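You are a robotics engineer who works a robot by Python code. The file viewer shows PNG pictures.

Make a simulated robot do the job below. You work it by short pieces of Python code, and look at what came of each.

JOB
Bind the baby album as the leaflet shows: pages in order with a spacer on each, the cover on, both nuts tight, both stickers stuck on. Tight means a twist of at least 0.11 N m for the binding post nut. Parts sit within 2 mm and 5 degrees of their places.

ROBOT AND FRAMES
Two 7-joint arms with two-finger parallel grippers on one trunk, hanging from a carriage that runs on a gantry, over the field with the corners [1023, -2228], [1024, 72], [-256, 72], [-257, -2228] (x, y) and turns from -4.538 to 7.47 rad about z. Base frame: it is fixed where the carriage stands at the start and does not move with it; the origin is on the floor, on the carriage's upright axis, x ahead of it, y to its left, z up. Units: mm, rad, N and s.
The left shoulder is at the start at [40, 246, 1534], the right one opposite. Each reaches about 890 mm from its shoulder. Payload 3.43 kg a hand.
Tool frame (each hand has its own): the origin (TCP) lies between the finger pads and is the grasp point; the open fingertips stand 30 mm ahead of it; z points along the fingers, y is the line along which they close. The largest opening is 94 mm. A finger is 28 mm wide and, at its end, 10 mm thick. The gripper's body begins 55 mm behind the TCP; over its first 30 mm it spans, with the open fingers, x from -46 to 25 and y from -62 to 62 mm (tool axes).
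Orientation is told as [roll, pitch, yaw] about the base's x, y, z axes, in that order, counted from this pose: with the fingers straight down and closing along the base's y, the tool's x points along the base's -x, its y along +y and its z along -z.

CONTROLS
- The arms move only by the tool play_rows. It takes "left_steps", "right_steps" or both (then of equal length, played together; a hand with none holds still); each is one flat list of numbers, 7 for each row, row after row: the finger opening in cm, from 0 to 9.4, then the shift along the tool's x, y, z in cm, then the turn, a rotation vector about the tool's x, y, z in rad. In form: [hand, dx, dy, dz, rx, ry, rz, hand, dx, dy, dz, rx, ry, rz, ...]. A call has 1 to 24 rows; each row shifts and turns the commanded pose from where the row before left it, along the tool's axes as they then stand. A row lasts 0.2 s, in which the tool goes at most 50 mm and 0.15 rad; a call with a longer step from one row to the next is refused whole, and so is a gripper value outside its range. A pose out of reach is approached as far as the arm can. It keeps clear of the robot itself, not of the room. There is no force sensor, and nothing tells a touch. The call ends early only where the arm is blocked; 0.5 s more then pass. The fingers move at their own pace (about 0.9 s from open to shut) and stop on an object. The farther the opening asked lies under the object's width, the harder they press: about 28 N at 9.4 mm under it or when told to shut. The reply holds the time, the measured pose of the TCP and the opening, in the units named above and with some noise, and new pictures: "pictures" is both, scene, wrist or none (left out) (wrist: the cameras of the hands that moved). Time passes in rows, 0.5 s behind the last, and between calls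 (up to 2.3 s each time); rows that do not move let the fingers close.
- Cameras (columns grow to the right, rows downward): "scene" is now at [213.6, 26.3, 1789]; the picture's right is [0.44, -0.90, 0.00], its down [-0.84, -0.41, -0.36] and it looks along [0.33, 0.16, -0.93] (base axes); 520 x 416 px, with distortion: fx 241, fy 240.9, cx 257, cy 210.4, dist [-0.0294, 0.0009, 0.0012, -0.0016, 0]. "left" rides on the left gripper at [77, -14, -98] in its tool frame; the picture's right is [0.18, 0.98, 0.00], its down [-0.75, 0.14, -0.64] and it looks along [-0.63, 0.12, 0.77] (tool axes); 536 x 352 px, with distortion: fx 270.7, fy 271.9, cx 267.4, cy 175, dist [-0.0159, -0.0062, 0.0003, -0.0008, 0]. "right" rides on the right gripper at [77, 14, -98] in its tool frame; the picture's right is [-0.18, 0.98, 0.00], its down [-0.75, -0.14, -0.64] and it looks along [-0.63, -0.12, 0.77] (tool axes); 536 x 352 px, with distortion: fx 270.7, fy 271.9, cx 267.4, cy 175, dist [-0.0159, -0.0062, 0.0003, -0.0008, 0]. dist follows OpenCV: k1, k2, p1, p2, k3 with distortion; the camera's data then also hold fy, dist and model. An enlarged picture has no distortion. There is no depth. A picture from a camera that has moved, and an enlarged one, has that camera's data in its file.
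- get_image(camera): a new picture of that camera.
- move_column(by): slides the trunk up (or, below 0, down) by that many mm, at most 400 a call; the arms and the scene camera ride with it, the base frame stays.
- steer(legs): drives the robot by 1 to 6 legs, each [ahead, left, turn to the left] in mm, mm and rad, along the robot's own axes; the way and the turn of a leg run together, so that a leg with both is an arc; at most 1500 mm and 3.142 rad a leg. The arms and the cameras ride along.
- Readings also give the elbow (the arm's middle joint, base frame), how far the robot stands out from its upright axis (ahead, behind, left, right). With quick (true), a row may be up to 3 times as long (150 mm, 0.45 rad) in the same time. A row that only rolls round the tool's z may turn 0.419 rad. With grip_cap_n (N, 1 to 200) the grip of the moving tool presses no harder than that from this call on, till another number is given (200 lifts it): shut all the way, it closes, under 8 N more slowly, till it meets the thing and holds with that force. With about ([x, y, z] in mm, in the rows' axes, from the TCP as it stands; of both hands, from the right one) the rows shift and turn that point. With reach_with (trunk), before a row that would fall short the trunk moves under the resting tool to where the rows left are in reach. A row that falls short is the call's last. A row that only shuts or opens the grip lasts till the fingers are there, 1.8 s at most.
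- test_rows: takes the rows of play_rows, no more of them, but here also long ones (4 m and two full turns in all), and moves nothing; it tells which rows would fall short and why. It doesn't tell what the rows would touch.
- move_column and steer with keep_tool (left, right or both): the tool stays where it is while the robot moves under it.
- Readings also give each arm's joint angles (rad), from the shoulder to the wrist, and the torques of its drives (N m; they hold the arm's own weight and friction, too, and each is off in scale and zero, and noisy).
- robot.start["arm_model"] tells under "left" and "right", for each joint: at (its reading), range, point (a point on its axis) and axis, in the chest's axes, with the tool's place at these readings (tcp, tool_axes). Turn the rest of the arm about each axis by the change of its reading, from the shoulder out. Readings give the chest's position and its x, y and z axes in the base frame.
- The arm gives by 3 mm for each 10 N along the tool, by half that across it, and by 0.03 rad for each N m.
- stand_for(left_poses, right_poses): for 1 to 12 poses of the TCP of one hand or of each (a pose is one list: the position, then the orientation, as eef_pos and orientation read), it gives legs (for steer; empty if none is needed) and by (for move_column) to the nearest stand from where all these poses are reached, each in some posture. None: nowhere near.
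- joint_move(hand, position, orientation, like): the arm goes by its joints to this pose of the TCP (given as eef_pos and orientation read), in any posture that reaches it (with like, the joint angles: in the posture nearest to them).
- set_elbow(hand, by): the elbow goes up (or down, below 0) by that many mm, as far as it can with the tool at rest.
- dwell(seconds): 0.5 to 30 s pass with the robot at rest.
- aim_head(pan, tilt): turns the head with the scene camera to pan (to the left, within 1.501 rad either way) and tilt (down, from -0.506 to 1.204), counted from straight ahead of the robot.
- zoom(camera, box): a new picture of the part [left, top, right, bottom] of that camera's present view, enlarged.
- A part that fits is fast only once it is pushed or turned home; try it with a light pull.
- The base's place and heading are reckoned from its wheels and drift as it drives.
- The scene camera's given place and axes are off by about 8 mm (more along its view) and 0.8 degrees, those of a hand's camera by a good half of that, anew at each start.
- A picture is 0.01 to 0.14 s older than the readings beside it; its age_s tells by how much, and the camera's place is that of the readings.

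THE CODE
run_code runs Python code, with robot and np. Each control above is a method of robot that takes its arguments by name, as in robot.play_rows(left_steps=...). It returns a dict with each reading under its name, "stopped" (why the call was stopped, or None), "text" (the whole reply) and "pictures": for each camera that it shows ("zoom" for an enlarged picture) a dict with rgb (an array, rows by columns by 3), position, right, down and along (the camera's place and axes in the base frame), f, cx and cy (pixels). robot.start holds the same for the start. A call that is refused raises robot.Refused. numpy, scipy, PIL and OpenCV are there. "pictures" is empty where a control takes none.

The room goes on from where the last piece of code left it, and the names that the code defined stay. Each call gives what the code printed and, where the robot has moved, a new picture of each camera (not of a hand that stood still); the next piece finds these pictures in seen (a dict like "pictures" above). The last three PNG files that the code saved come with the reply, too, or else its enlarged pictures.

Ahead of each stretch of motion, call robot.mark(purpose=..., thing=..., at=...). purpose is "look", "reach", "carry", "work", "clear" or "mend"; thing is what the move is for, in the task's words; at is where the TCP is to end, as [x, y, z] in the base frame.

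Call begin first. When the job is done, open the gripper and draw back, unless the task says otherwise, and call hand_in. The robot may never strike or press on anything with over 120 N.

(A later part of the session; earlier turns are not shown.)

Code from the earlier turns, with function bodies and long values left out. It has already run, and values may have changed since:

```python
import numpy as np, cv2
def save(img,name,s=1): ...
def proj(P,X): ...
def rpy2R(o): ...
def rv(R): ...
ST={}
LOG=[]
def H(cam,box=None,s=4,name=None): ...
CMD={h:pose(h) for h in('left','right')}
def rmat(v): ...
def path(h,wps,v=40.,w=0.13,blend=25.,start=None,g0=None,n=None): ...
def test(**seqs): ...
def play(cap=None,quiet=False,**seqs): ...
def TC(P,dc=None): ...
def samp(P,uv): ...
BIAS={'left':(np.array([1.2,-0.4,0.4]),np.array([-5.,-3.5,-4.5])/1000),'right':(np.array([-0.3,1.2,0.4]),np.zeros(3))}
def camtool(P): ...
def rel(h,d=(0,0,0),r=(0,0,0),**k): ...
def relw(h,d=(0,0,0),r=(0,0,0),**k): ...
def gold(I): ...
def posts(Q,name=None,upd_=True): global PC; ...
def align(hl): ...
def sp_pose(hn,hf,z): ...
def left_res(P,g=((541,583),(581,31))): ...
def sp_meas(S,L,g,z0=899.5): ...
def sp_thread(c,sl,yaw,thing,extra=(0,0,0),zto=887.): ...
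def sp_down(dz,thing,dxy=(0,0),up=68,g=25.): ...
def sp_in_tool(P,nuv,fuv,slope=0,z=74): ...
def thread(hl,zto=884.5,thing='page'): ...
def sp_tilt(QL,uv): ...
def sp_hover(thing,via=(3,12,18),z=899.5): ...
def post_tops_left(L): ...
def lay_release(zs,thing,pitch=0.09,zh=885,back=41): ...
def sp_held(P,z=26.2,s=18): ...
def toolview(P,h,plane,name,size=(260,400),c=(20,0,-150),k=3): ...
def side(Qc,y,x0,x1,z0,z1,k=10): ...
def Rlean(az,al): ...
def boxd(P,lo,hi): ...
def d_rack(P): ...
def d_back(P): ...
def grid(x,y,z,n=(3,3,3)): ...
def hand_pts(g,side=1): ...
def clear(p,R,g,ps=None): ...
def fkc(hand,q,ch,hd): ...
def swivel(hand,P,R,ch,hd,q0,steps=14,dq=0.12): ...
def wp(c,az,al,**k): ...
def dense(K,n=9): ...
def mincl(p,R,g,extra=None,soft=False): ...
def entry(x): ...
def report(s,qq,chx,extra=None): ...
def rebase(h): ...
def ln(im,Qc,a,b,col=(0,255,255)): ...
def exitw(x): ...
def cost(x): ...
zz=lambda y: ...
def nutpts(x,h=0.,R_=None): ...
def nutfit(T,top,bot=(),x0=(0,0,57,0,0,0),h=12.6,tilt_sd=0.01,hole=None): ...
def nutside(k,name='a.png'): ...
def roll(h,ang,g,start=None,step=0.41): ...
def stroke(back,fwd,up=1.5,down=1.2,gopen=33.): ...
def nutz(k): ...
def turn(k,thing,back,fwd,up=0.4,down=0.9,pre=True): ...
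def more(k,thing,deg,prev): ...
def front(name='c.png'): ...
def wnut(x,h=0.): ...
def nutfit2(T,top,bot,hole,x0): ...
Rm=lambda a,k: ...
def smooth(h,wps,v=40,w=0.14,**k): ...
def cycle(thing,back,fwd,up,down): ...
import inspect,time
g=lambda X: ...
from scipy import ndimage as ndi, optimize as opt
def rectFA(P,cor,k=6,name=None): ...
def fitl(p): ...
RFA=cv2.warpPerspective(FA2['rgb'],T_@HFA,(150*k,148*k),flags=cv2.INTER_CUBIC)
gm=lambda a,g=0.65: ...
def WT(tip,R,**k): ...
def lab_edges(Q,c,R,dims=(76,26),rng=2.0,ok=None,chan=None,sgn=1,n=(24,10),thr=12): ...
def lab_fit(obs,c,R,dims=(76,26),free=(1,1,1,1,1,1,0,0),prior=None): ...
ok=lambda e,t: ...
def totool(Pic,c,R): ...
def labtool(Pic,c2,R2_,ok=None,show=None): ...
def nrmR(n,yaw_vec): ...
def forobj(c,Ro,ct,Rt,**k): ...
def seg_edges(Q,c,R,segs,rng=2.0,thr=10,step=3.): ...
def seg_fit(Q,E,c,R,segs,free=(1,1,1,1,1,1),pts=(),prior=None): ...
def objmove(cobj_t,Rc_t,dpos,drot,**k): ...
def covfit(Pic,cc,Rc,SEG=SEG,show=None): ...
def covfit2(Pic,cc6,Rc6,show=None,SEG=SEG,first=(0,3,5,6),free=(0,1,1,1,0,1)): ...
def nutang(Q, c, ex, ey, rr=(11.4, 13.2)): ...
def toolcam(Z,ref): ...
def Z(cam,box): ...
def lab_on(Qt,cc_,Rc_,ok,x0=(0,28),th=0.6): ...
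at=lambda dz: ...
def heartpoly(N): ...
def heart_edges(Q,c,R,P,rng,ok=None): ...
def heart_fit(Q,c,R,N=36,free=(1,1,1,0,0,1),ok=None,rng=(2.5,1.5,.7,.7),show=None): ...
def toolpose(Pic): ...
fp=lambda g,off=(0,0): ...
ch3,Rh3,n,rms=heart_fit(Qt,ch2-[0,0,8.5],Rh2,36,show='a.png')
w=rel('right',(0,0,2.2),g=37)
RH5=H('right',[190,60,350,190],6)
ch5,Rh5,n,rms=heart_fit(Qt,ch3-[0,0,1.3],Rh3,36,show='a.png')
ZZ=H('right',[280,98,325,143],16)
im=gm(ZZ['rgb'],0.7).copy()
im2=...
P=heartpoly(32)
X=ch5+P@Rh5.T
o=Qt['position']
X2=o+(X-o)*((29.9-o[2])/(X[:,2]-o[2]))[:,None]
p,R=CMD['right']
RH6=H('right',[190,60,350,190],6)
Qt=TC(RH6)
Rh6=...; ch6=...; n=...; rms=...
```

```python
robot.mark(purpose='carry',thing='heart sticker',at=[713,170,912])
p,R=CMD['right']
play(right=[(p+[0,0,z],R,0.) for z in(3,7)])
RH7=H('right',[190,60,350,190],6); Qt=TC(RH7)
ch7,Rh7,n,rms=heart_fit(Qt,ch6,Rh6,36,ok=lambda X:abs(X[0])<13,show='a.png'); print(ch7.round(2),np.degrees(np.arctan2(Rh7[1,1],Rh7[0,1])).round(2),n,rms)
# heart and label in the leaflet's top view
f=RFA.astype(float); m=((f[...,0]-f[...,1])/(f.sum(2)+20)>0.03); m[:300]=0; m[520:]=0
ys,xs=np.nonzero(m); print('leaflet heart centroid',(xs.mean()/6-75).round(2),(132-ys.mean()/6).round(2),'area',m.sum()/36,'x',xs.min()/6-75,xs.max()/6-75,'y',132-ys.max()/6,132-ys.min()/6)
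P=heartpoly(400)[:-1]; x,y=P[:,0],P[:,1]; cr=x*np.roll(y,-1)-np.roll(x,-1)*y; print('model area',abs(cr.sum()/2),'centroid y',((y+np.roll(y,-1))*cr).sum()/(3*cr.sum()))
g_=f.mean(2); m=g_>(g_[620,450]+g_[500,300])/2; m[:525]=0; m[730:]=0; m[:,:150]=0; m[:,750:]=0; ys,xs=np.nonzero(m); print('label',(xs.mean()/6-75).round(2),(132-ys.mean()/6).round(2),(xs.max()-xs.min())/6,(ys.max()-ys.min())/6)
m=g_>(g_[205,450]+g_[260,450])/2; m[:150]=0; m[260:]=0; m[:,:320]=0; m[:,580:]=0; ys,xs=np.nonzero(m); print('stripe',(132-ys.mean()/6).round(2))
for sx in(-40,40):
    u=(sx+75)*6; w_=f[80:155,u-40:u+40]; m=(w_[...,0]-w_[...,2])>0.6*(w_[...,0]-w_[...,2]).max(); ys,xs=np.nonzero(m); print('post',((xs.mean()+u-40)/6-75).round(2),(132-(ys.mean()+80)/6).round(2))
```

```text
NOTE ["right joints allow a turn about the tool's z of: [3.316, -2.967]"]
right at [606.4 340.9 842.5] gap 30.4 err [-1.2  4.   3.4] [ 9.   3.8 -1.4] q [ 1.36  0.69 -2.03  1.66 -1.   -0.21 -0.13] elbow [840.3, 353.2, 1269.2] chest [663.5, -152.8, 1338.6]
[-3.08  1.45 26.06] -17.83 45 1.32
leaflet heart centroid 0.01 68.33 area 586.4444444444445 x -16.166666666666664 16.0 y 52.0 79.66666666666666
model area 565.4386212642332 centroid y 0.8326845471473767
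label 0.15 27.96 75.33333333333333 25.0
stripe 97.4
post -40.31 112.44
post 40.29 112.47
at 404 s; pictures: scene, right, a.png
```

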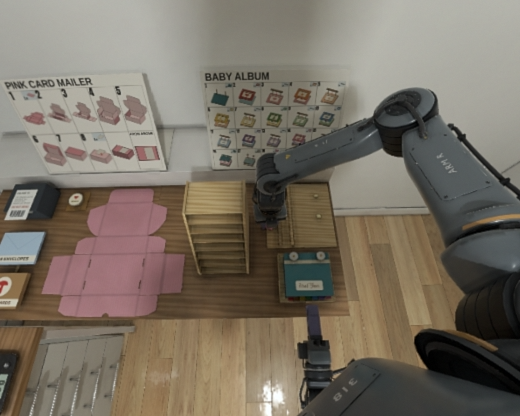

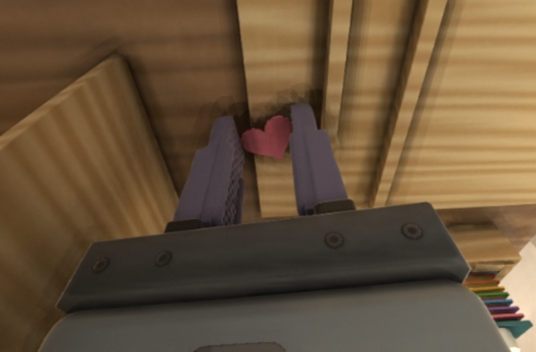

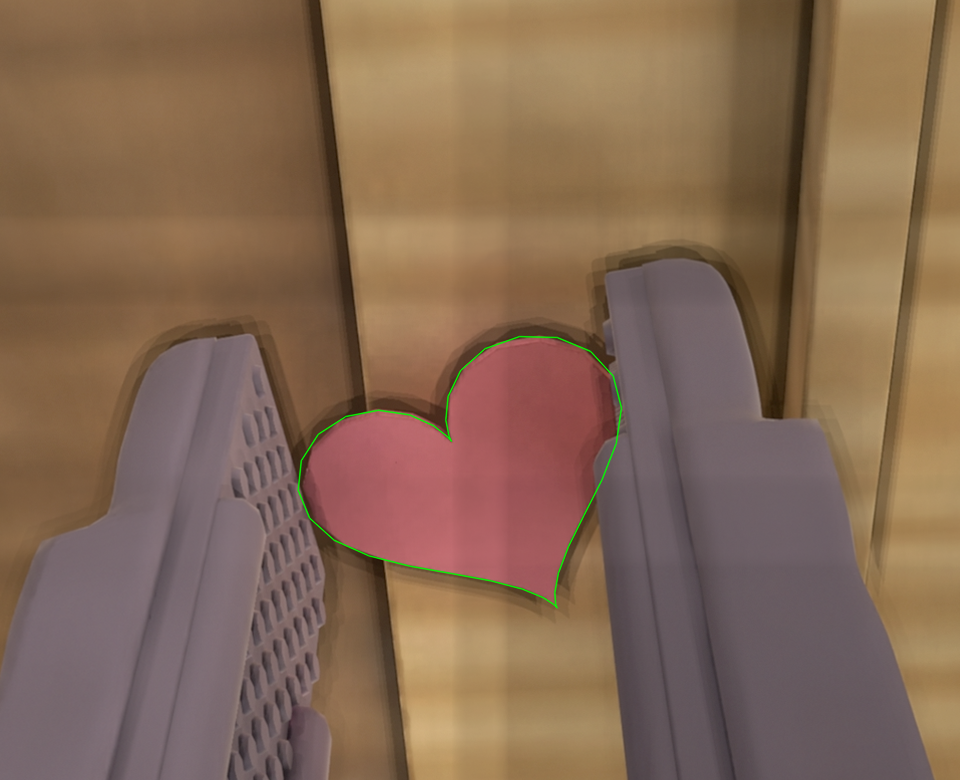

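```python
o=Qt['position']; cHt=o+(ch7-o)*((29.7-o[2])/(ch7[2]-o[2])); RHt_=Rh7.copy(); print(cHt.round(2),RHt_.round(3))
RCov=rmat([-0.033,0,0])@rmat([0,0,-0.004])
hov=forobj((713.2,166.2,877.8+0.6+0.8+6),RCov,cHt,RHt_,g=0)
p,R=CMD['right']
s=smooth('right',[relw('right',(6,-2,25),g=0,b=12),dict(p=np.array([655,285,935.]),R=R@rmat(0.4*rv(R.T@hov['R'])),g=0,b=35),dict(p=hov['p']+[-6,14,20],R=hov['R'],g=0,b=18),hov],v=26,w=0.13)
for q in s: print((q[0]+31.3*q[1][:,2]).round(0),round(mincl(*q)))
r=test(right=s)
lo=[(q[0]+31.3*q[1][:,2]) for q in s]
assert all(t[2]>897 for t in lo if 188<t[1]<255)
play(right=s)
RH8=H('right',[90,0,450,240],4); save(gm(RH8['rgb'],0.8),'a.png',0.85)
zl=H('left',[230,0,330,140],6); save(gm(np.rot90(zl['rgb'],-1).copy(),0.8),'b.png')
```

```text
[-5.42  1.03 29.7 ] [[ 0.306  0.952  0.001]
 [ 0.952 -0.306  0.008]
 [ 0.008 -0.002 -1.   ]]
[611. 336. 820.] 16
[620. 328. 842.] 25
[630. 315. 861.] 37
[641. 301. 880.] 49
[653. 285. 895.] 60
[666. 264. 903.] 72
[678. 242. 903.] 84
[689. 219. 903.] 98
[701. 197. 903.] 111
[711. 176. 893.] 123
[714. 169. 882.] 127
11 rows: every row is in reach
NOTE ["right joints allow a turn about the tool's z of: [2.269, -3.84]"]
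right at [711.9 172.1 914. ] gap 30.4 err [-1.8  1.6  0.3] [ 5.8  2.1 -4.8] q [ 1.38  0.94 -2.05  2.38 -1.18 -0.5   0.74] elbow [925.2, 348.5, 1280.7] chest [663.9, -154.1, 1337.0]
at 407 s; pictures: scene, right, a.png, b.png
```

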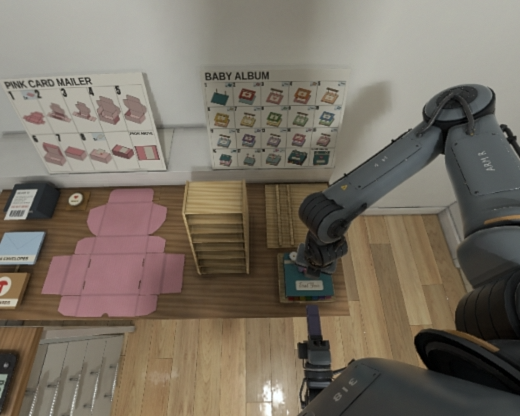

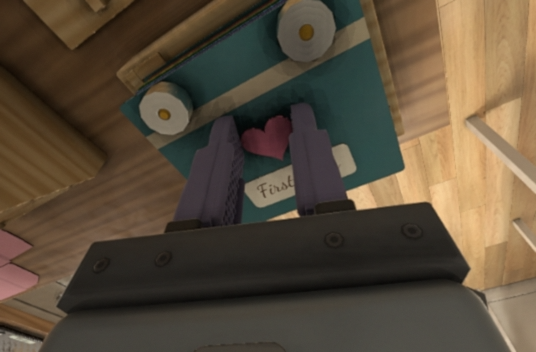

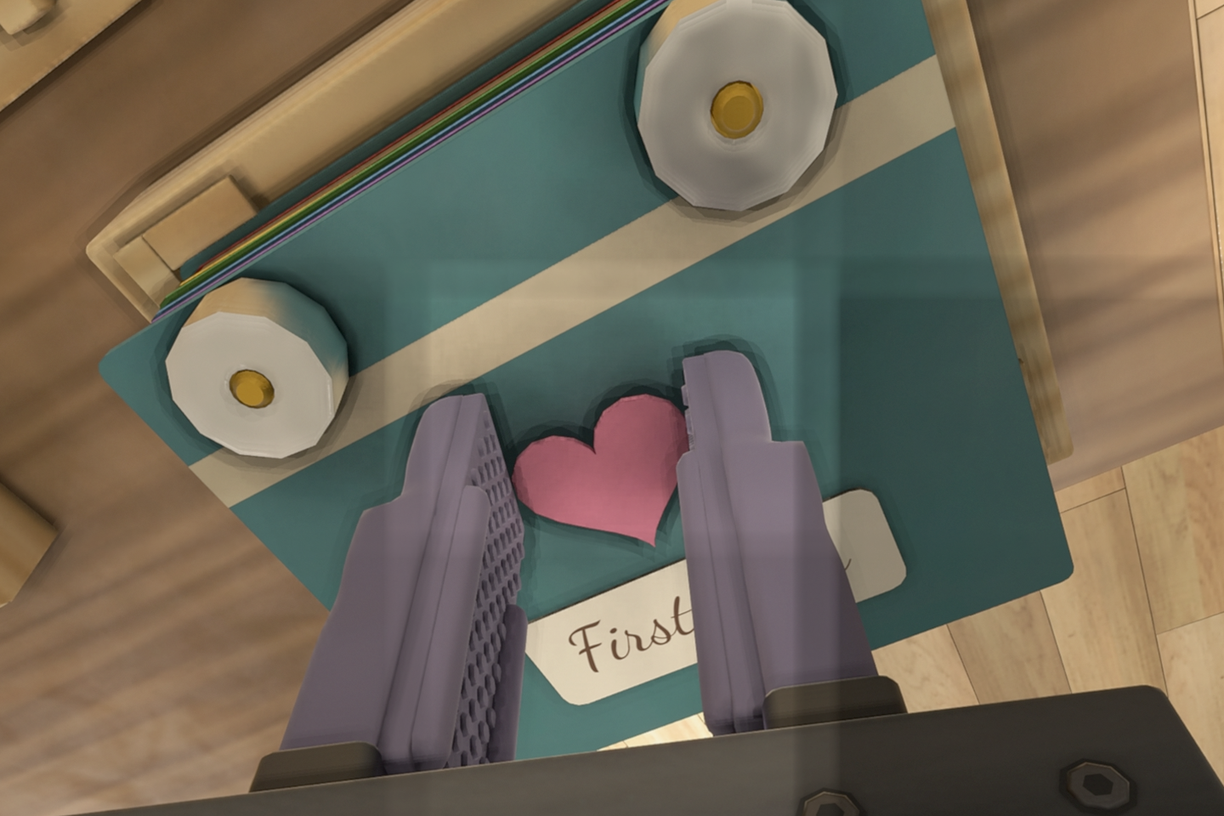

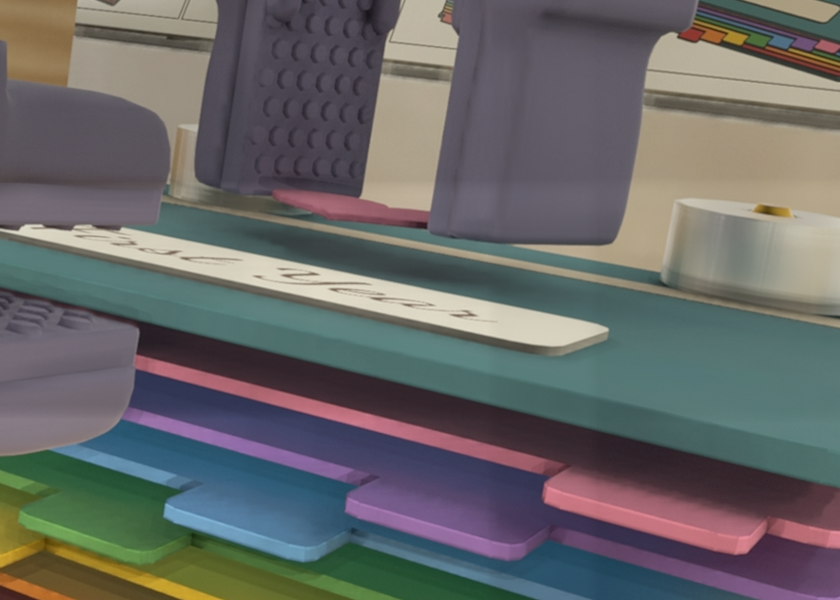

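```python
SEGh=[((-67,62,0),(-67,90,0)),((67,6,0),(67,90,0)),((32,0,0),(62,0,0)),((-64,92,0),(-40,92,0)),((-15,92,0),(64,92,0)),((-22,102.2,0),(25,102.2,0)),((-22,124,0),(22,124,0)),((-67,104,0),(-67,118,0)),((-20,0,0),(-8,0,0))]
cch,Rch=totool(RH8,np.array([713.05,98.9,881.0]),RCov)
def covh(Pic,cch,Rch,show=None):
    Qt=TC(Pic); S2_=[SEGh[i] for i in (0,1,2,3,4,5)]
    for it in range(3):
        E=seg_edges(Qt,cch,Rch,S2_,rng=3); cch,Rch,rr=seg_fit(Qt,E,cch,Rch,S2_,free=(1,1,1,0,0,1))
    return covfit(Pic,cch,Rch,SEG=SEGh,show=show)
cch,Rch=covh(RH8,cch,Rch,'a.png')
def heart_hand(Pic,c,R,z=29.7):
    Qt=TC(Pic); c,R,n,rms=heart_fit(Qt,c,R,36,ok=lambda X:abs(X[0])<13); o=Qt['position']; print('heart raw',c.round(2),n,rms); return o+(c-o)*((z-o[2])/(c[2]-o[2])),R
cH,RHh=heart_hand(RH8,ch7,Rh7)
print(cH.round(2),'heart in cover frame',(Rch.T@(cH-cch)).round(2),rv(Rch.T@RHh).round(3))
print([round(float((Rch.T@(np.array([a,b,30.7])-cch))[2]),2) for a in(14,-14) for b in(25,-25)])
print([nutang(TC(RH8),cch+Rch@[sx,112,11.5],Rch[:,0],Rch[:,1]) for sx in(40,-40)])
```

```text
cover [-70.31  22.25  36.7 ] [ 0.002  0.012 -1.   ] [(8, 0.02), (28, 0.04), (10, 0.06), (8, 0.23), (26, 0.02), (15, -0.32), (0, None), (4, 0.24), (2, -0.41)]
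heart raw [-2.34  1.55 24.94] 45 1.07
[-5.39  1.01 29.7 ] heart in cover frame [-0.46 68.32  6.88] [-0.    -0.004  0.   ]
[6.22, 5.61, 6.16, 5.55]
[(np.float64(9.5), np.float64(12.17), np.float64(0.32)), (np.float64(9.0), np.float64(12.14), np.float64(0.34))]
at 407 s; pictures: a.png
```

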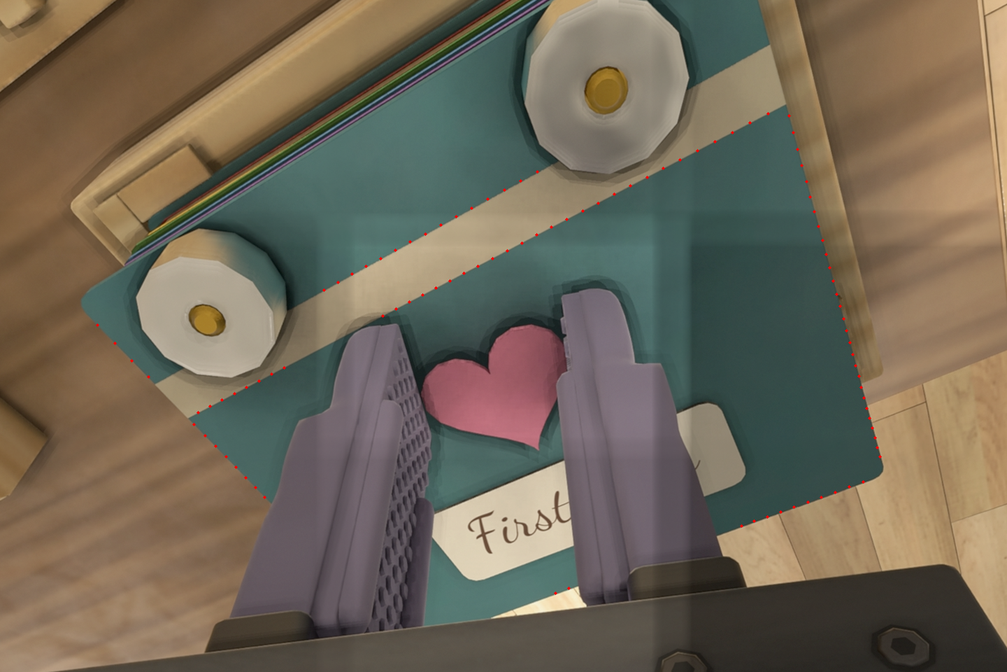

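```python
w=objmove(cH,Rch,(0.45,-0.9,-4.5),(0,0.006,0),g=0)
play(right=path('right',[w],v=2.6))
RH9=H('right',[90,0,450,240],4)
cch9,Rch9=covh(RH9,cch-Rch@[0.45,-0.9,-4.5],Rch,'a.png'); cH,RHh=heart_hand(RH9,ch7,Rh7)
print(cH.round(2),'heart in cover frame',(Rch9.T@(cH-cch9)).round(2),rv(Rch9.T@RHh).round(3))
print([round(float((Rch9.T@(np.array([a,b,30.7])-cch9))[2]),2) for a in(14,-14) for b in(25,-25)])
zl=H('left',[230,0,330,140],6); save(gm(np.rot90(zl['rgb'],-1).copy(),0.8),'b.png')
```

```text
NOTE ["right joints allow a turn about the tool's z of: [2.269, -3.665]"]
right at [713.4 173.3 909.1] gap 30.4 err [-0.9  3.9 -0.1] [ 7.6  5.  -2.9] q [ 1.36  0.95 -2.05  2.37 -1.16 -0.52  0.7 ] elbow [927.4, 346.4, 1279.1] chest [664.0, -154.0, 1337.0]
cover [-70.54  21.71  31.29] [-0.     0.004 -1.   ] [(8, -0.08), (28, 0.0), (10, 0.01), (8, 0.4), (25, -0.0), (15, -0.31), (0, None), (4, 0.22), (3, -0.3)]
heart raw [-3.1   1.48 26.04] 45 0.77
[-5.45  1.07 29.7 ] heart in cover frame [ 0.13 68.29  1.48] [0.    0.004 0.   ]
[0.59, 0.36, 0.59, 0.37]
at 408 s; pictures: scene, right, a.png, b.png
```

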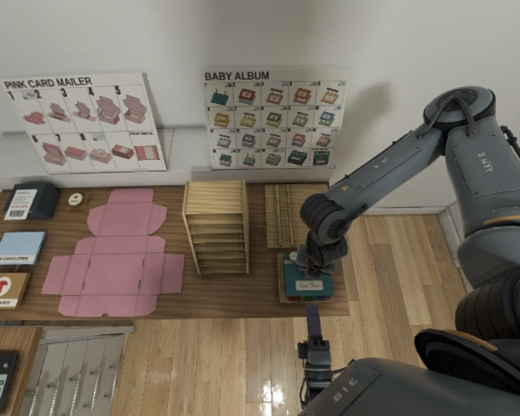

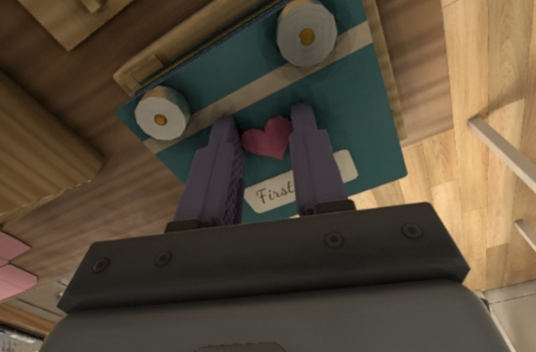

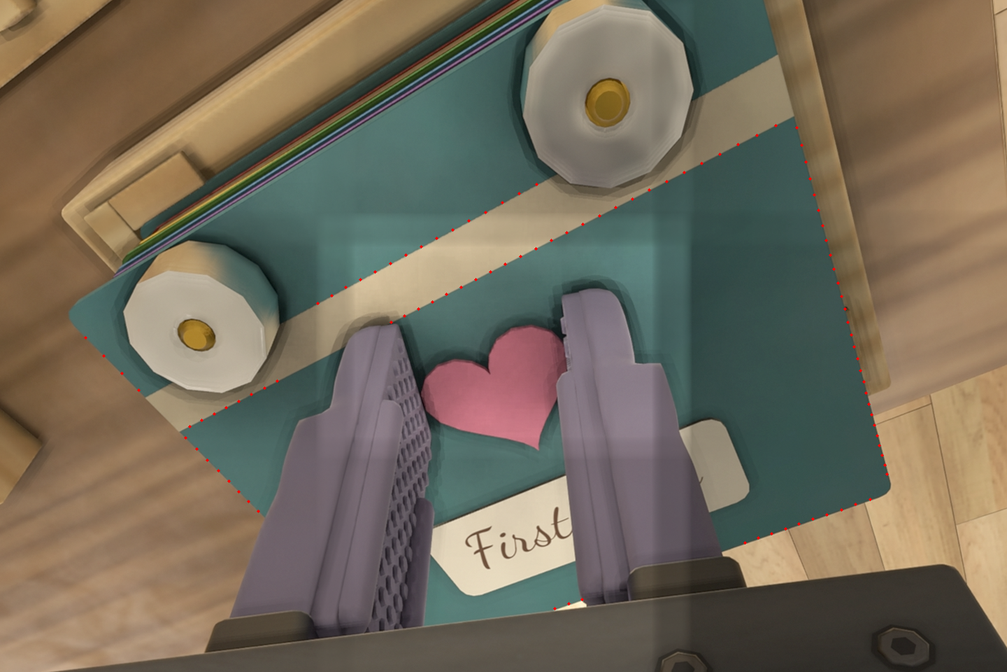

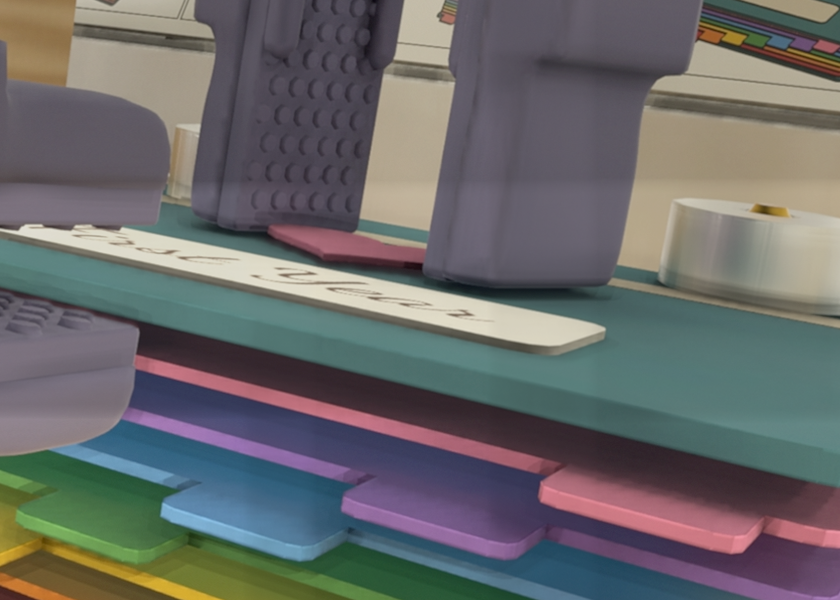

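```python
w=objmove(cH,Rch9,(0,-1.0,0.15),(0,0,0),g=0)
play(right=[(w['p'],w['R'],0.)])
RH10=H('right',[90,0,450,240],4)
cch10,Rch10=covh(RH10,cch9-Rch9@[0,-0.9,0],Rch9,'a.png'); cH,RHh=heart_hand(RH10,ch7,Rh7)
print(cH.round(2),'heart in cover frame',(Rch10.T@(cH-cch10)).round(2),rv(Rch10.T@RHh).round(3))
print([nutang(TC(RH10),cch10+Rch10@[sx,112,11.5],Rch10[:,0],Rch10[:,1]) for sx in(40,-40)])
```

```text
NOTE ["right joints allow a turn about the tool's z of: [2.269, -3.665]"]
right at [713.4 171.7 909.5] gap 30.4 err [-0.9  3.3  0.1] [ 7.6  5.  -2.9] q [ 1.36  0.95 -2.06  2.38 -1.16 -0.52  0.71] elbow [927.8, 346.9, 1275.9] chest [663.9, -154.0, 1337.0]
cover [-69.5   21.61  31.29] [ 0.     0.005 -1.   ] [(9, -0.03), (28, -0.0), (10, -0.01), (8, 0.24), (25, 0.0), (15, -0.33), (0, None), (4, 0.08), (2, -0.17)]
heart raw [-3.09  1.48 26.03] 45 0.79
[-5.45  1.06 29.7 ] heart in cover frame [-0.09 67.26  1.51] [0.    0.004 0.001]
[(np.float64(9.4), np.float64(12.18), np.float64(0.32)), (np.float64(9.2), np.float64(12.16), np.float64(0.37))]
at 408 s; pictures: scene, a.png
```

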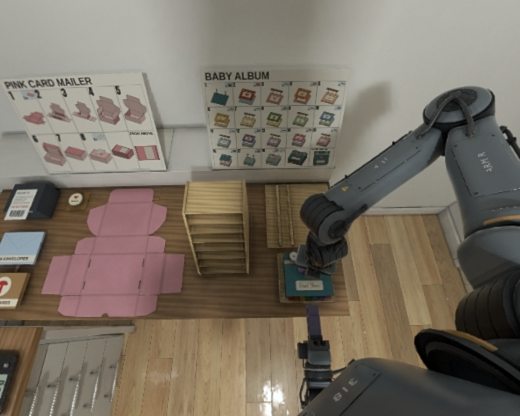

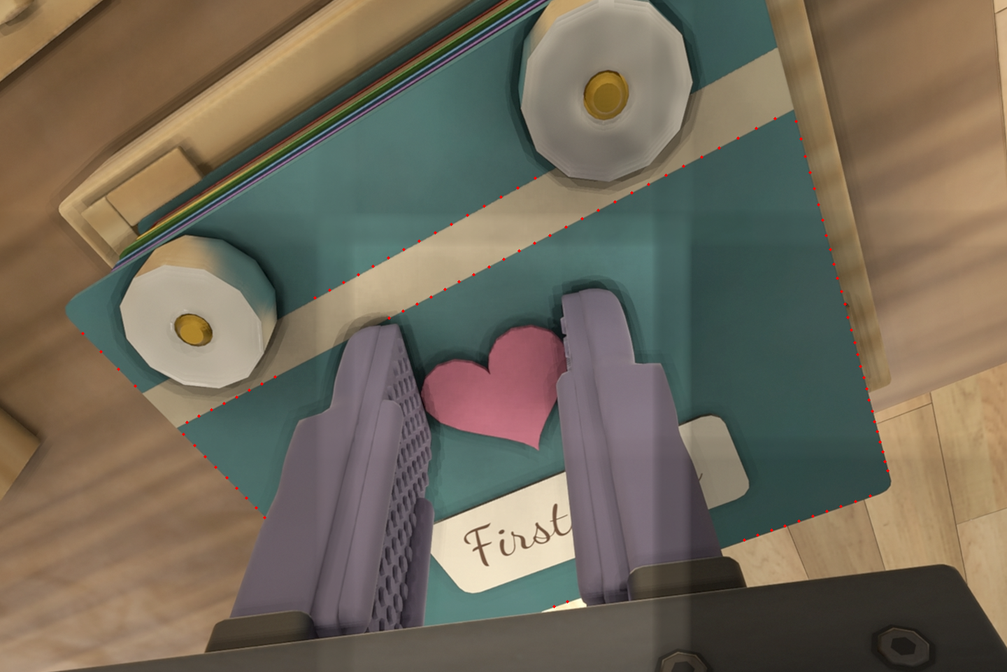

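```python
p,R=CMD['right']; CH0=(p.copy(),R.copy())
play(right=[(p,R,36.),(p,R,36.)])
RH11=H('right',[90,0,450,240],4)
cch11,Rch11=covh(RH11,cch10,Rch10,'a.png')
def heart_on(Qt,cc_,Rc_,x0=(0,67.3),ok=None,th=0.6):
    c,R,n,rms=heart_fit(Qt,cc_+Rc_@[*x0,th],Rc_.copy(),36,ok=ok); o=Rc_.T@(Qt['position']-cc_); x=Rc_.T@(c-cc_); x2=o+(x-o)*((th-o[2])/(x[2]-o[2]))
    print('heart on cover',x2[:2].round(2),'deg',np.degrees(rv(Rc_.T@R)[2]).round(2),'scale',((th-o[2])/(x[2]-o[2])).round(3),n,rms); return x2
heart_on(TC(RH11),cch11,Rch11)
```

```text
NOTE ["right joints allow a turn about the tool's z of: [2.269, -3.665]"]
right at [713.6 171.6 909.4] gap 39.6 err [-0.7  3.2 -0. ] [ 7.6  5.  -2.9] q [ 1.36  0.95 -2.06  2.38 -1.16 -0.52  0.71] elbow [927.8, 346.9, 1275.9] chest [663.9, -154.0, 1337.0]
cover [-69.4   21.39  31.2 ] [ 0.001  0.005 -1.   ] [(7, -0.01), (28, -0.06), (8, 0.04), (8, 0.25), (26, 0.0), (15, -0.33), (0, None), (4, 0.2), (4, -0.17)]
heart on cover [-0.   67.02] deg 0.3 scale 1.019 72 0.71
at 410 s; pictures: scene, right, a.png
```

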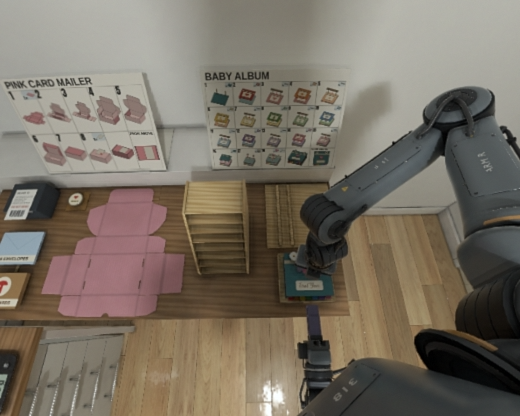

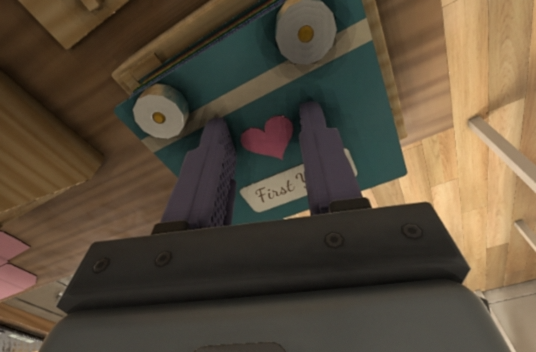

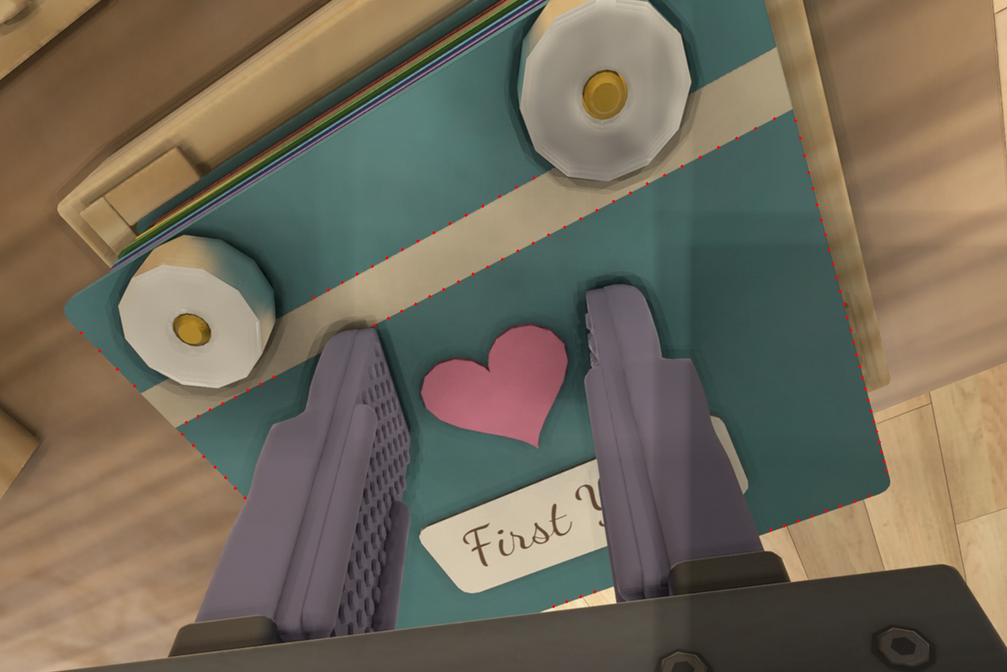

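```python
p0,R=CH0; ah=lambda dx,dz: p0+R@np.array([dx,-0.17*dx,dz])
robot.mark(purpose='work',thing='heart sticker',at=list((ah(-4,0)+BIAS['right'][0]).round(0)))
T0=np.array(ST['right_joint torques'])
s=[(ah(-1,-2.5),R,36.),(ah(-3,-4),R,36.),(ah(-4,-4),R,4.),(ah(-4,-4),R,4.),(ah(-4,-4),R,4.),(ah(-4,-1.5),R,4.),(ah(-4,1.5),R,4.),(ah(-4,4.2),R,4.),(ah(-4,5.6),R,4.),(ah(-4,5.6),R,4.)]
play(right=s,cap=200)
print('torque change',(np.array(ST['right_joint torques'])-T0).round(2))
zl=H('left',[230,0,330,140],6); save(gm(np.rot90(zl['rgb'],-1).copy(),0.8),'b.png')
RH12=H('right',[90,0,450,240],4)
cch12,Rch12=covh(RH12,cch11+[4,-0.7,0.4],Rch11,'a.png')
print([nutang(TC(RH12),cch12+Rch12@[sx,112,11.5],Rch12[:,0],Rch12[:,1]) for sx in(40,-40)])
```

```text
NOTE ["right joints allow a turn about the tool's z of: [2.269, -3.665]"]
right at [713.1 166.5 909.5] gap 3.6 err [-0.6  2.3  5.5] [ 7.6  5.  -0.9] q [ 1.38  0.93 -2.08  2.39 -1.15 -0.52  0.74] elbow [918.2, 346.2, 1276.7] chest [665.0, -153.0, 1334.7]
torque change [-2.09 -0.82 -2.12 -3.58  0.19 -0.12  0.05]
cover [-65.33  19.9   31.35] [ 0.001  0.004 -1.   ] [(9, -0.02), (28, -0.0), (10, -0.01), (8, 0.44), (26, 0.24), (15, -0.07), (14, -3.88), (4, 0.3), (0, None)]
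[(np.float64(9.5), np.float64(12.22), np.float64(0.43)), (np.float64(9.3), np.float64(12.17), np.float64(0.36))]
at 412 s; pictures: scene, right, b.png, a.png
```

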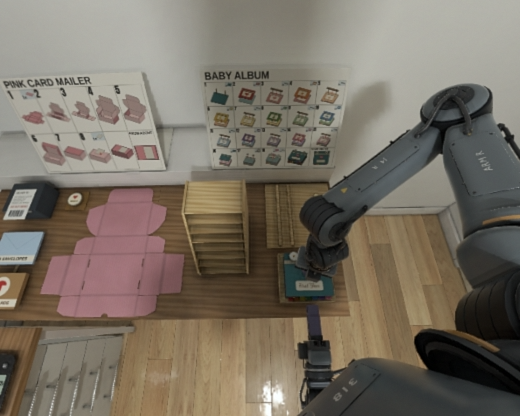

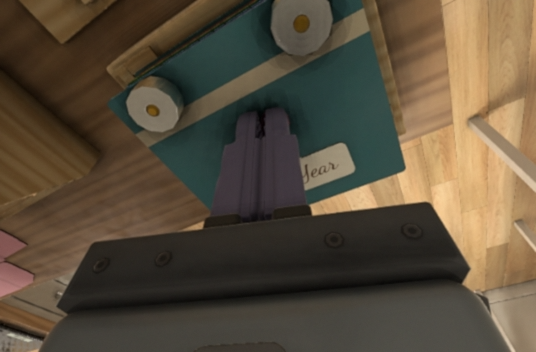

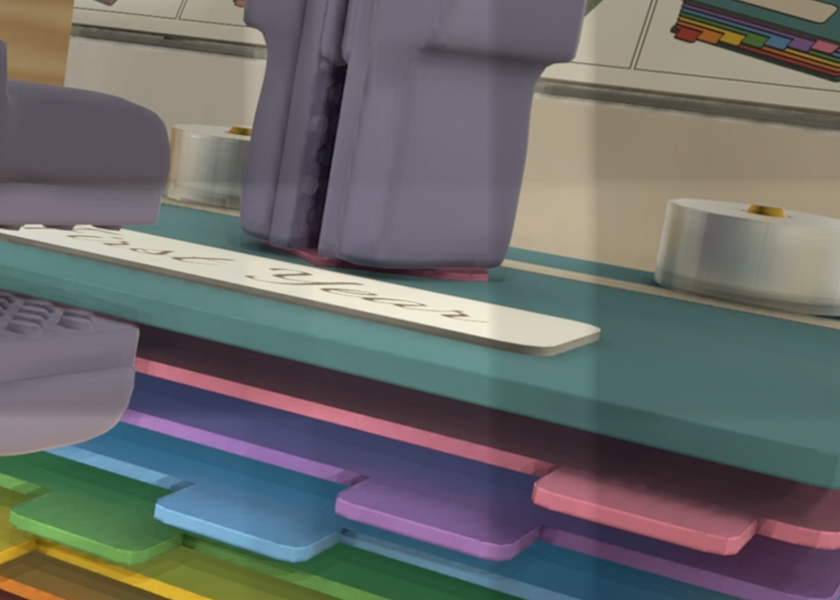

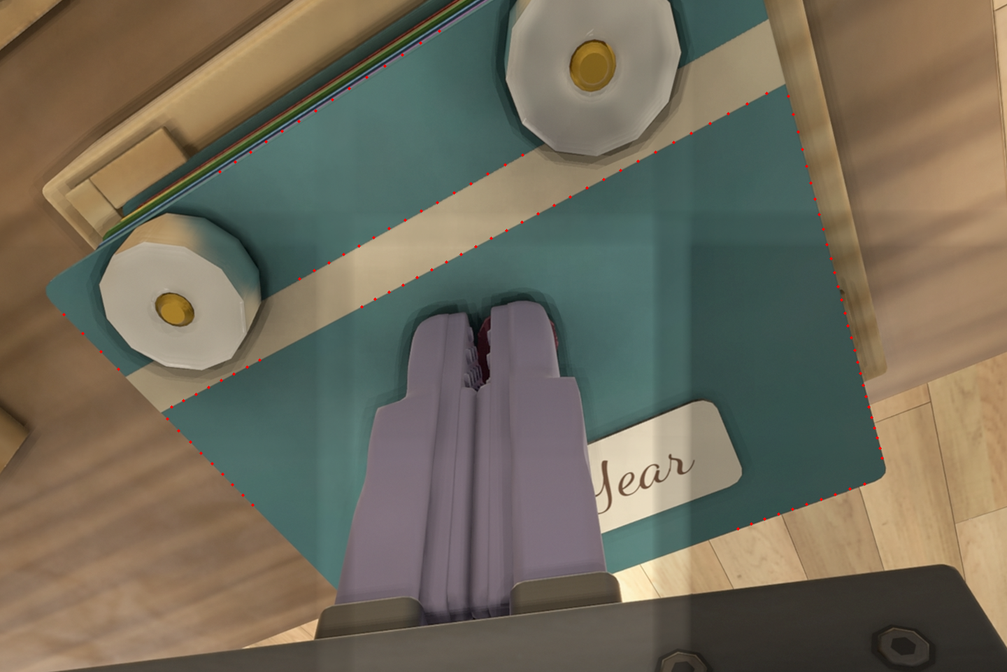

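```python
ah2=lambda dx,dz: ah(dx,dz)+np.array([-0.6,0,0])
s=[(ah(-4,0.5),R,4.),(ah2(-3,-3.5),R,36.),(ah2(-2,-4),R,36.),(ah2(-1.5,-4),R,36.),(ah2(-1.5,-1.5),R,36.),(ah2(-1.5,1.0),R,36.)]
play(right=s)
RH13=H('right',[90,0,450,240],4)
cch13,Rch13=covh(RH13,cch11+[1.5,-0.3,-0.4],Rch11,'a.png'); heart_on(TC(RH13),cch13,Rch13,ok=lambda X:abs(X[0])<13)
print([round(float((Rch13.T@(np.array([a,b,30.7])-cch13))[2]),2) for a in(14,-14) for b in(25,-25)])
```

```text
NOTE ["right joints allow a turn about the tool's z of: [2.269, -3.665]"]
right at [713.  167.9 909.3] gap 36.5 err [-0.5  1.   0.8] [ 5.7  5.6 -2.9] q [ 1.38  0.94 -2.08  2.39 -1.15 -0.52  0.73] elbow [920.6, 347.4, 1277.6] chest [664.7, -153.5, 1334.5]
cover [-67.09  20.99  31.03] [ 0.     0.005 -1.   ] [(8, 0.04), (28, 0.02), (10, -0.0), (8, 0.28), (26, 0.01), (15, -0.31), (4, -4.14), (4, 0.1), (4, -0.15)]
heart on cover [-0.01 67.04] deg 0.12 scale 1.024 48 0.55
[0.34, 0.12, 0.34, 0.12]
at 414 s; pictures: scene, right, a.png
```

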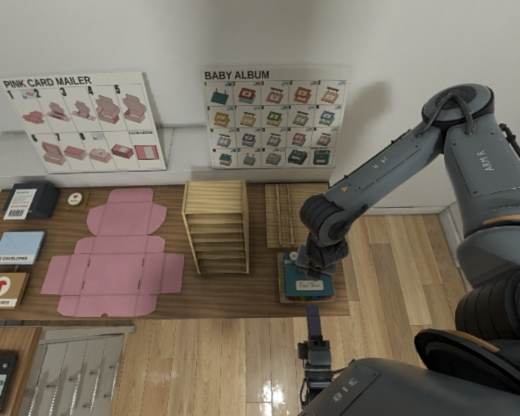

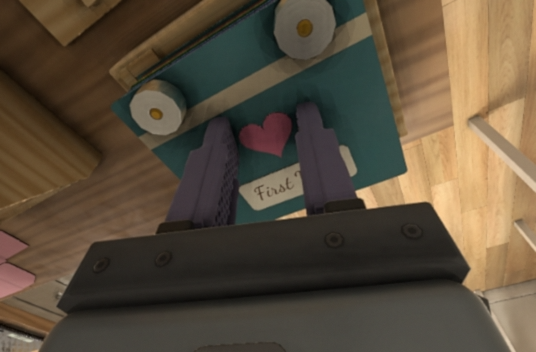

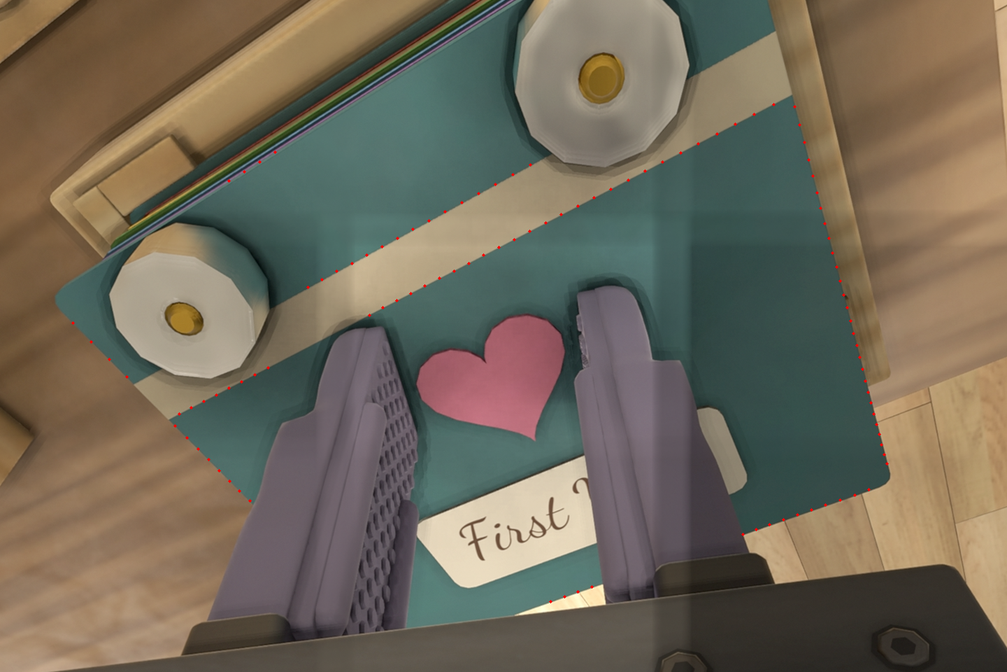

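```python
play(right=[(ah2(-1.5,1.0),R,0.)],cap=3)
g1=ST['right_finger_gap']; zl1=H('left',[230,0,330,140],6)
if g1>28:
    play(right=[(ah2(-1.5,-0.8),R,0.),(ah2(-1.5,-2.6),R,0.)])
zl=H('left',[230,0,330,140],6); save(np.hstack([gm(np.rot90(q['rgb'],-1).copy(),0.8) for q in (zl1,zl)]),'b.png')
```

```text
NOTE ["right joints allow a turn about the tool's z of: [2.269, -3.665]"]
right at [712.9 168.1 909.5] gap 30.5 err [-0.6  1.2  1. ] [ 5.7  5.6 -2.9] q [ 1.38  0.94 -2.08  2.39 -1.15 -0.52  0.73] elbow [924.8, 350.0, 1278.0] chest [664.7, -153.5, 1334.5]
NOTE ["right joints allow a turn about the tool's z of: [2.269, -3.84]"]
right at [713.9 169.9 913.3] gap 16.1 err [0.5 2.9 1.2] [ 7.6  5.  -2.9] q [ 1.39  0.94 -2.07  2.4  -1.16 -0.51  0.74] elbow [921.8, 349.7, 1281.3] chest [664.7, -153.5, 1334.5]
at 418 s; pictures: scene, right, b.png
```

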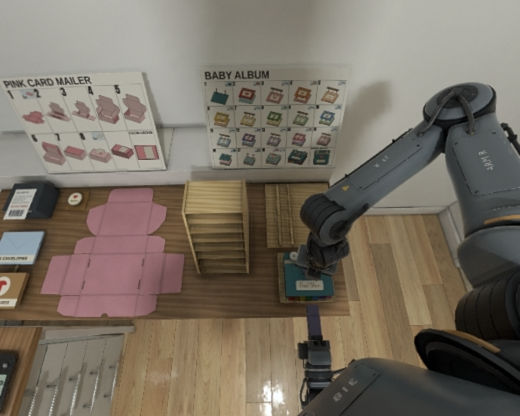

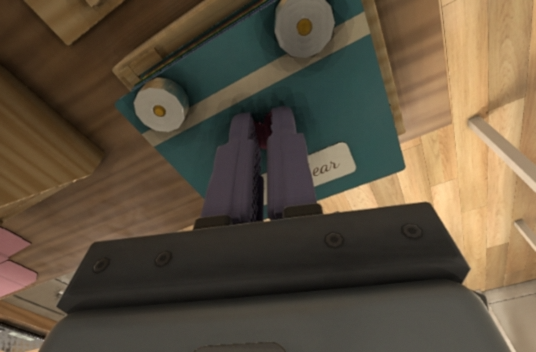

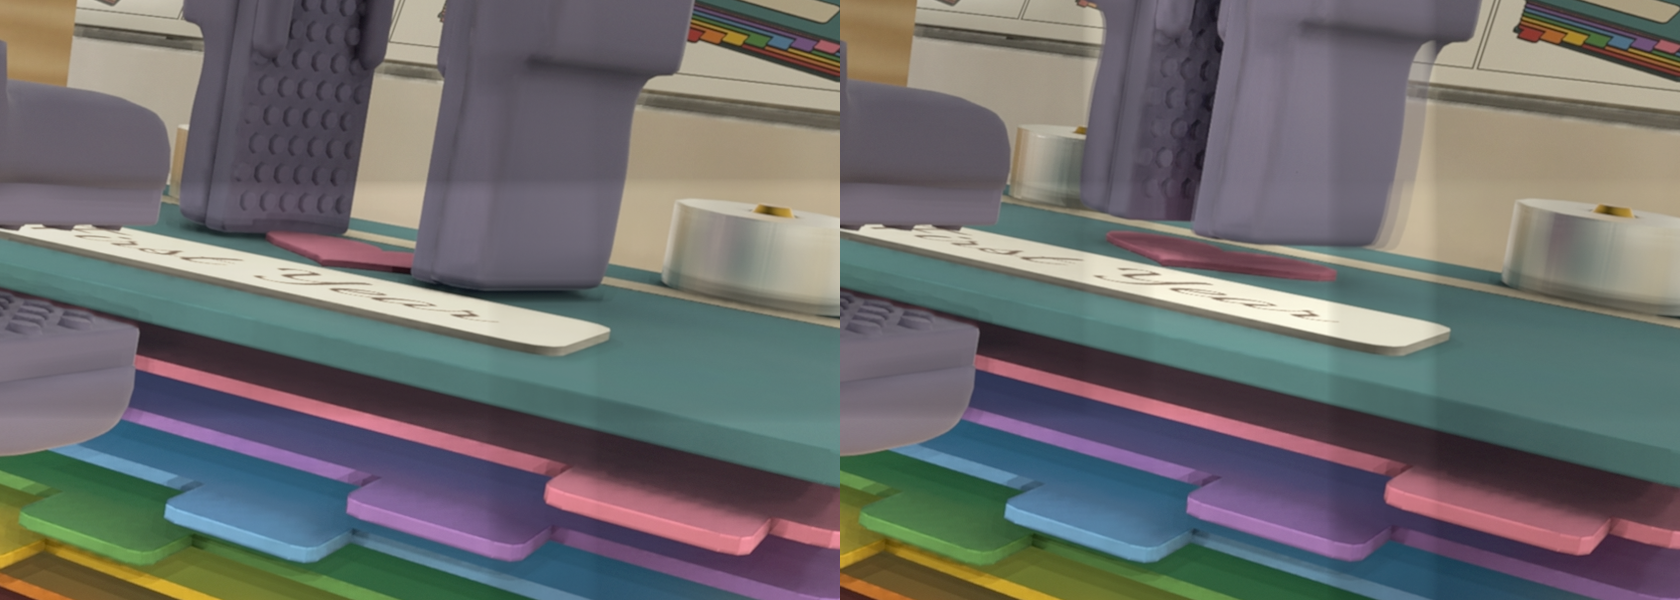

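```python
last=None
for P in LOG[215:272]:
    S_=P['ST']; t=S_['time']
    if t==last: continue
    last=t; R_=rpy2R(S_['right_orientation'])
    print(P['id'],t,np.round(S_['right_eef_pos'],1),'az',np.degrees(np.arctan2(R_[1,0],R_[0,0])).round(1),'gap',S_['right_finger_gap'],'q7',round(S_['right_joint angles'][6],2),'t7',S_['right_joint torques'][6])
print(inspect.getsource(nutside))
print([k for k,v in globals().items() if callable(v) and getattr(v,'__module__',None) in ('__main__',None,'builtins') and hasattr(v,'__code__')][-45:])
```

```text
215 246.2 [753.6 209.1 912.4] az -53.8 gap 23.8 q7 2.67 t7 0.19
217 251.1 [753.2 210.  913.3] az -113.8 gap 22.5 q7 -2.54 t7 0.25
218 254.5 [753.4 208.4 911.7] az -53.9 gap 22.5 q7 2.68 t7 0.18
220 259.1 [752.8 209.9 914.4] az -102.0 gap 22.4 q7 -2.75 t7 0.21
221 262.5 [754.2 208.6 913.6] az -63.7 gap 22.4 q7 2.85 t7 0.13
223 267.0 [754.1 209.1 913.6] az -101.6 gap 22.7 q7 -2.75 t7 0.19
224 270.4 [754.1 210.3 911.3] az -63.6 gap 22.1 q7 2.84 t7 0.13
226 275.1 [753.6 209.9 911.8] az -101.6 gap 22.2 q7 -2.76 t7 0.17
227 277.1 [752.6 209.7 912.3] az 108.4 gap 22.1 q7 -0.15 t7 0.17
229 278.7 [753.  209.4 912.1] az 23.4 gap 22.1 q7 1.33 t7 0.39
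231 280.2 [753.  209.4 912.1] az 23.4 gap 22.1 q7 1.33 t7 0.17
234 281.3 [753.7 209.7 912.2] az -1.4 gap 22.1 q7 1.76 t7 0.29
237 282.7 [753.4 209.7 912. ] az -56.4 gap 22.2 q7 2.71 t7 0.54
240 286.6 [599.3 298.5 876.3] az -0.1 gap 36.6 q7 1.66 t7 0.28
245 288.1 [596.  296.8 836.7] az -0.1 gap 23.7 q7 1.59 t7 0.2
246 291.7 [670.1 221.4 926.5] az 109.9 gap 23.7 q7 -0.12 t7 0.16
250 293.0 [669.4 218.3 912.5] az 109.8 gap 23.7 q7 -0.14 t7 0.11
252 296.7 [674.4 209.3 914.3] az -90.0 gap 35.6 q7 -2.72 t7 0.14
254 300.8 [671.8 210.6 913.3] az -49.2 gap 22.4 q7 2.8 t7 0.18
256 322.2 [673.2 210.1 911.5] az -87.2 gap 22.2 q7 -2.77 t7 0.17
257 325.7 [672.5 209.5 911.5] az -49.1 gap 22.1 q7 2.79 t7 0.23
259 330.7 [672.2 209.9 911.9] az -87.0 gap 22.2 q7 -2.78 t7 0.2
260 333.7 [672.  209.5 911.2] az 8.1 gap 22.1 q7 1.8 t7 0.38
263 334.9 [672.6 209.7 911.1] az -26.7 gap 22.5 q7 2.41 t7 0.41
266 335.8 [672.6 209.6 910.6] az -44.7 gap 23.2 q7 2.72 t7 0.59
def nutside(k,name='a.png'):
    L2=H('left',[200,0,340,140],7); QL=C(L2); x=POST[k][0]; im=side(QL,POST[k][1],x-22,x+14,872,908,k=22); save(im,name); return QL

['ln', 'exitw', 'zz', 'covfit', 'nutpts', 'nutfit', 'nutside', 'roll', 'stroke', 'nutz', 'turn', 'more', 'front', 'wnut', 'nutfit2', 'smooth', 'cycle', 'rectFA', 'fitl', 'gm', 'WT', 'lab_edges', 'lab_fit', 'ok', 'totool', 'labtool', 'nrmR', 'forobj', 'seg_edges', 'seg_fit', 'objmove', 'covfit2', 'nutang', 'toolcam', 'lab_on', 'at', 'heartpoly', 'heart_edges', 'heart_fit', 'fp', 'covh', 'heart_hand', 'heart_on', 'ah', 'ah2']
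at 418 s; pictures: none, as the robot has not moved
```

```python
RN1=H('right',[90,0,450,240],4); Qt=TC(RN1)
ccn,Rcn=covh(RN1,cch13+[-0.5,0,3.6],Rch13,'a.png')
def nutang2(Q,c,ex,ey):
    c=np.array(c,float); th=np.radians(np.arange(0,360,2.)); o=np.arange(10.6,14.2,0.04)
    for it in range(3):
        D=np.cos(th)[:,None]*ex+np.sin(th)[:,None]*ey
        I=samp(Q,proj(Q,c+o[None,:,None]*D[:,None,:])).astype(float)
        g=np.linalg.norm(ndi.gaussian_filter1d(I,2.5,axis=1,order=1,mode='nearest'),axis=2); r=o[g.argmax(1)]
        best=None
        for ph in np.arange(0,30,3.):
            f=lambda q:r-q[0]*np.cos(th)-q[1]*np.sin(th)-q[2]/np.cos(((th-q[3])%(np.pi/6))-np.pi/12)
            s=opt.least_squares(f,[0,0,12.1,np.radians(ph)],loss='cauchy',f_scale=0.05)
            if best is None or s.cost<best.cost: best=s
        c=c+best.x[0]*ex+best.x[1]*ey
    return c,round(float(np.degrees(best.x[3])%30),1),round(float(best.x[2]),2)
p,R=CMD['right']; NUT=[]
for sx in(40,-40):
    c,a,r_=nutang2(Qt,ccn+Rcn@[sx,112,12],Rcn[:,0],Rcn[:,1]); NUT.append(p+R@c); print((Rcn.T@(c-ccn)).round(2),a,r_,'cmd coords',NUT[-1].round(1))
print((R@Rcn).round(3))
```

```text
cover [-67.55  21.32  34.64] [ 0.003  0.005 -1.   ] [(9, 0.16), (28, -0.01), (10, -0.06), (8, 0.26), (26, 0.03), (15, -0.31), (5, -4.08), (4, 0.16), (0, None)]
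[ 40.66 111.79  12.  ] 9.5 12.17 cmd coords [754.3 206.9 887.7]
[-39.58 111.45  12.  ] 9.2 12.11 cmd coords [674.1 206.9 887.6]
[[ 1.     0.005 -0.001]
 [-0.005  0.999  0.041]
 [ 0.001 -0.041  0.999]]
at 418 s; pictures: a.png
```

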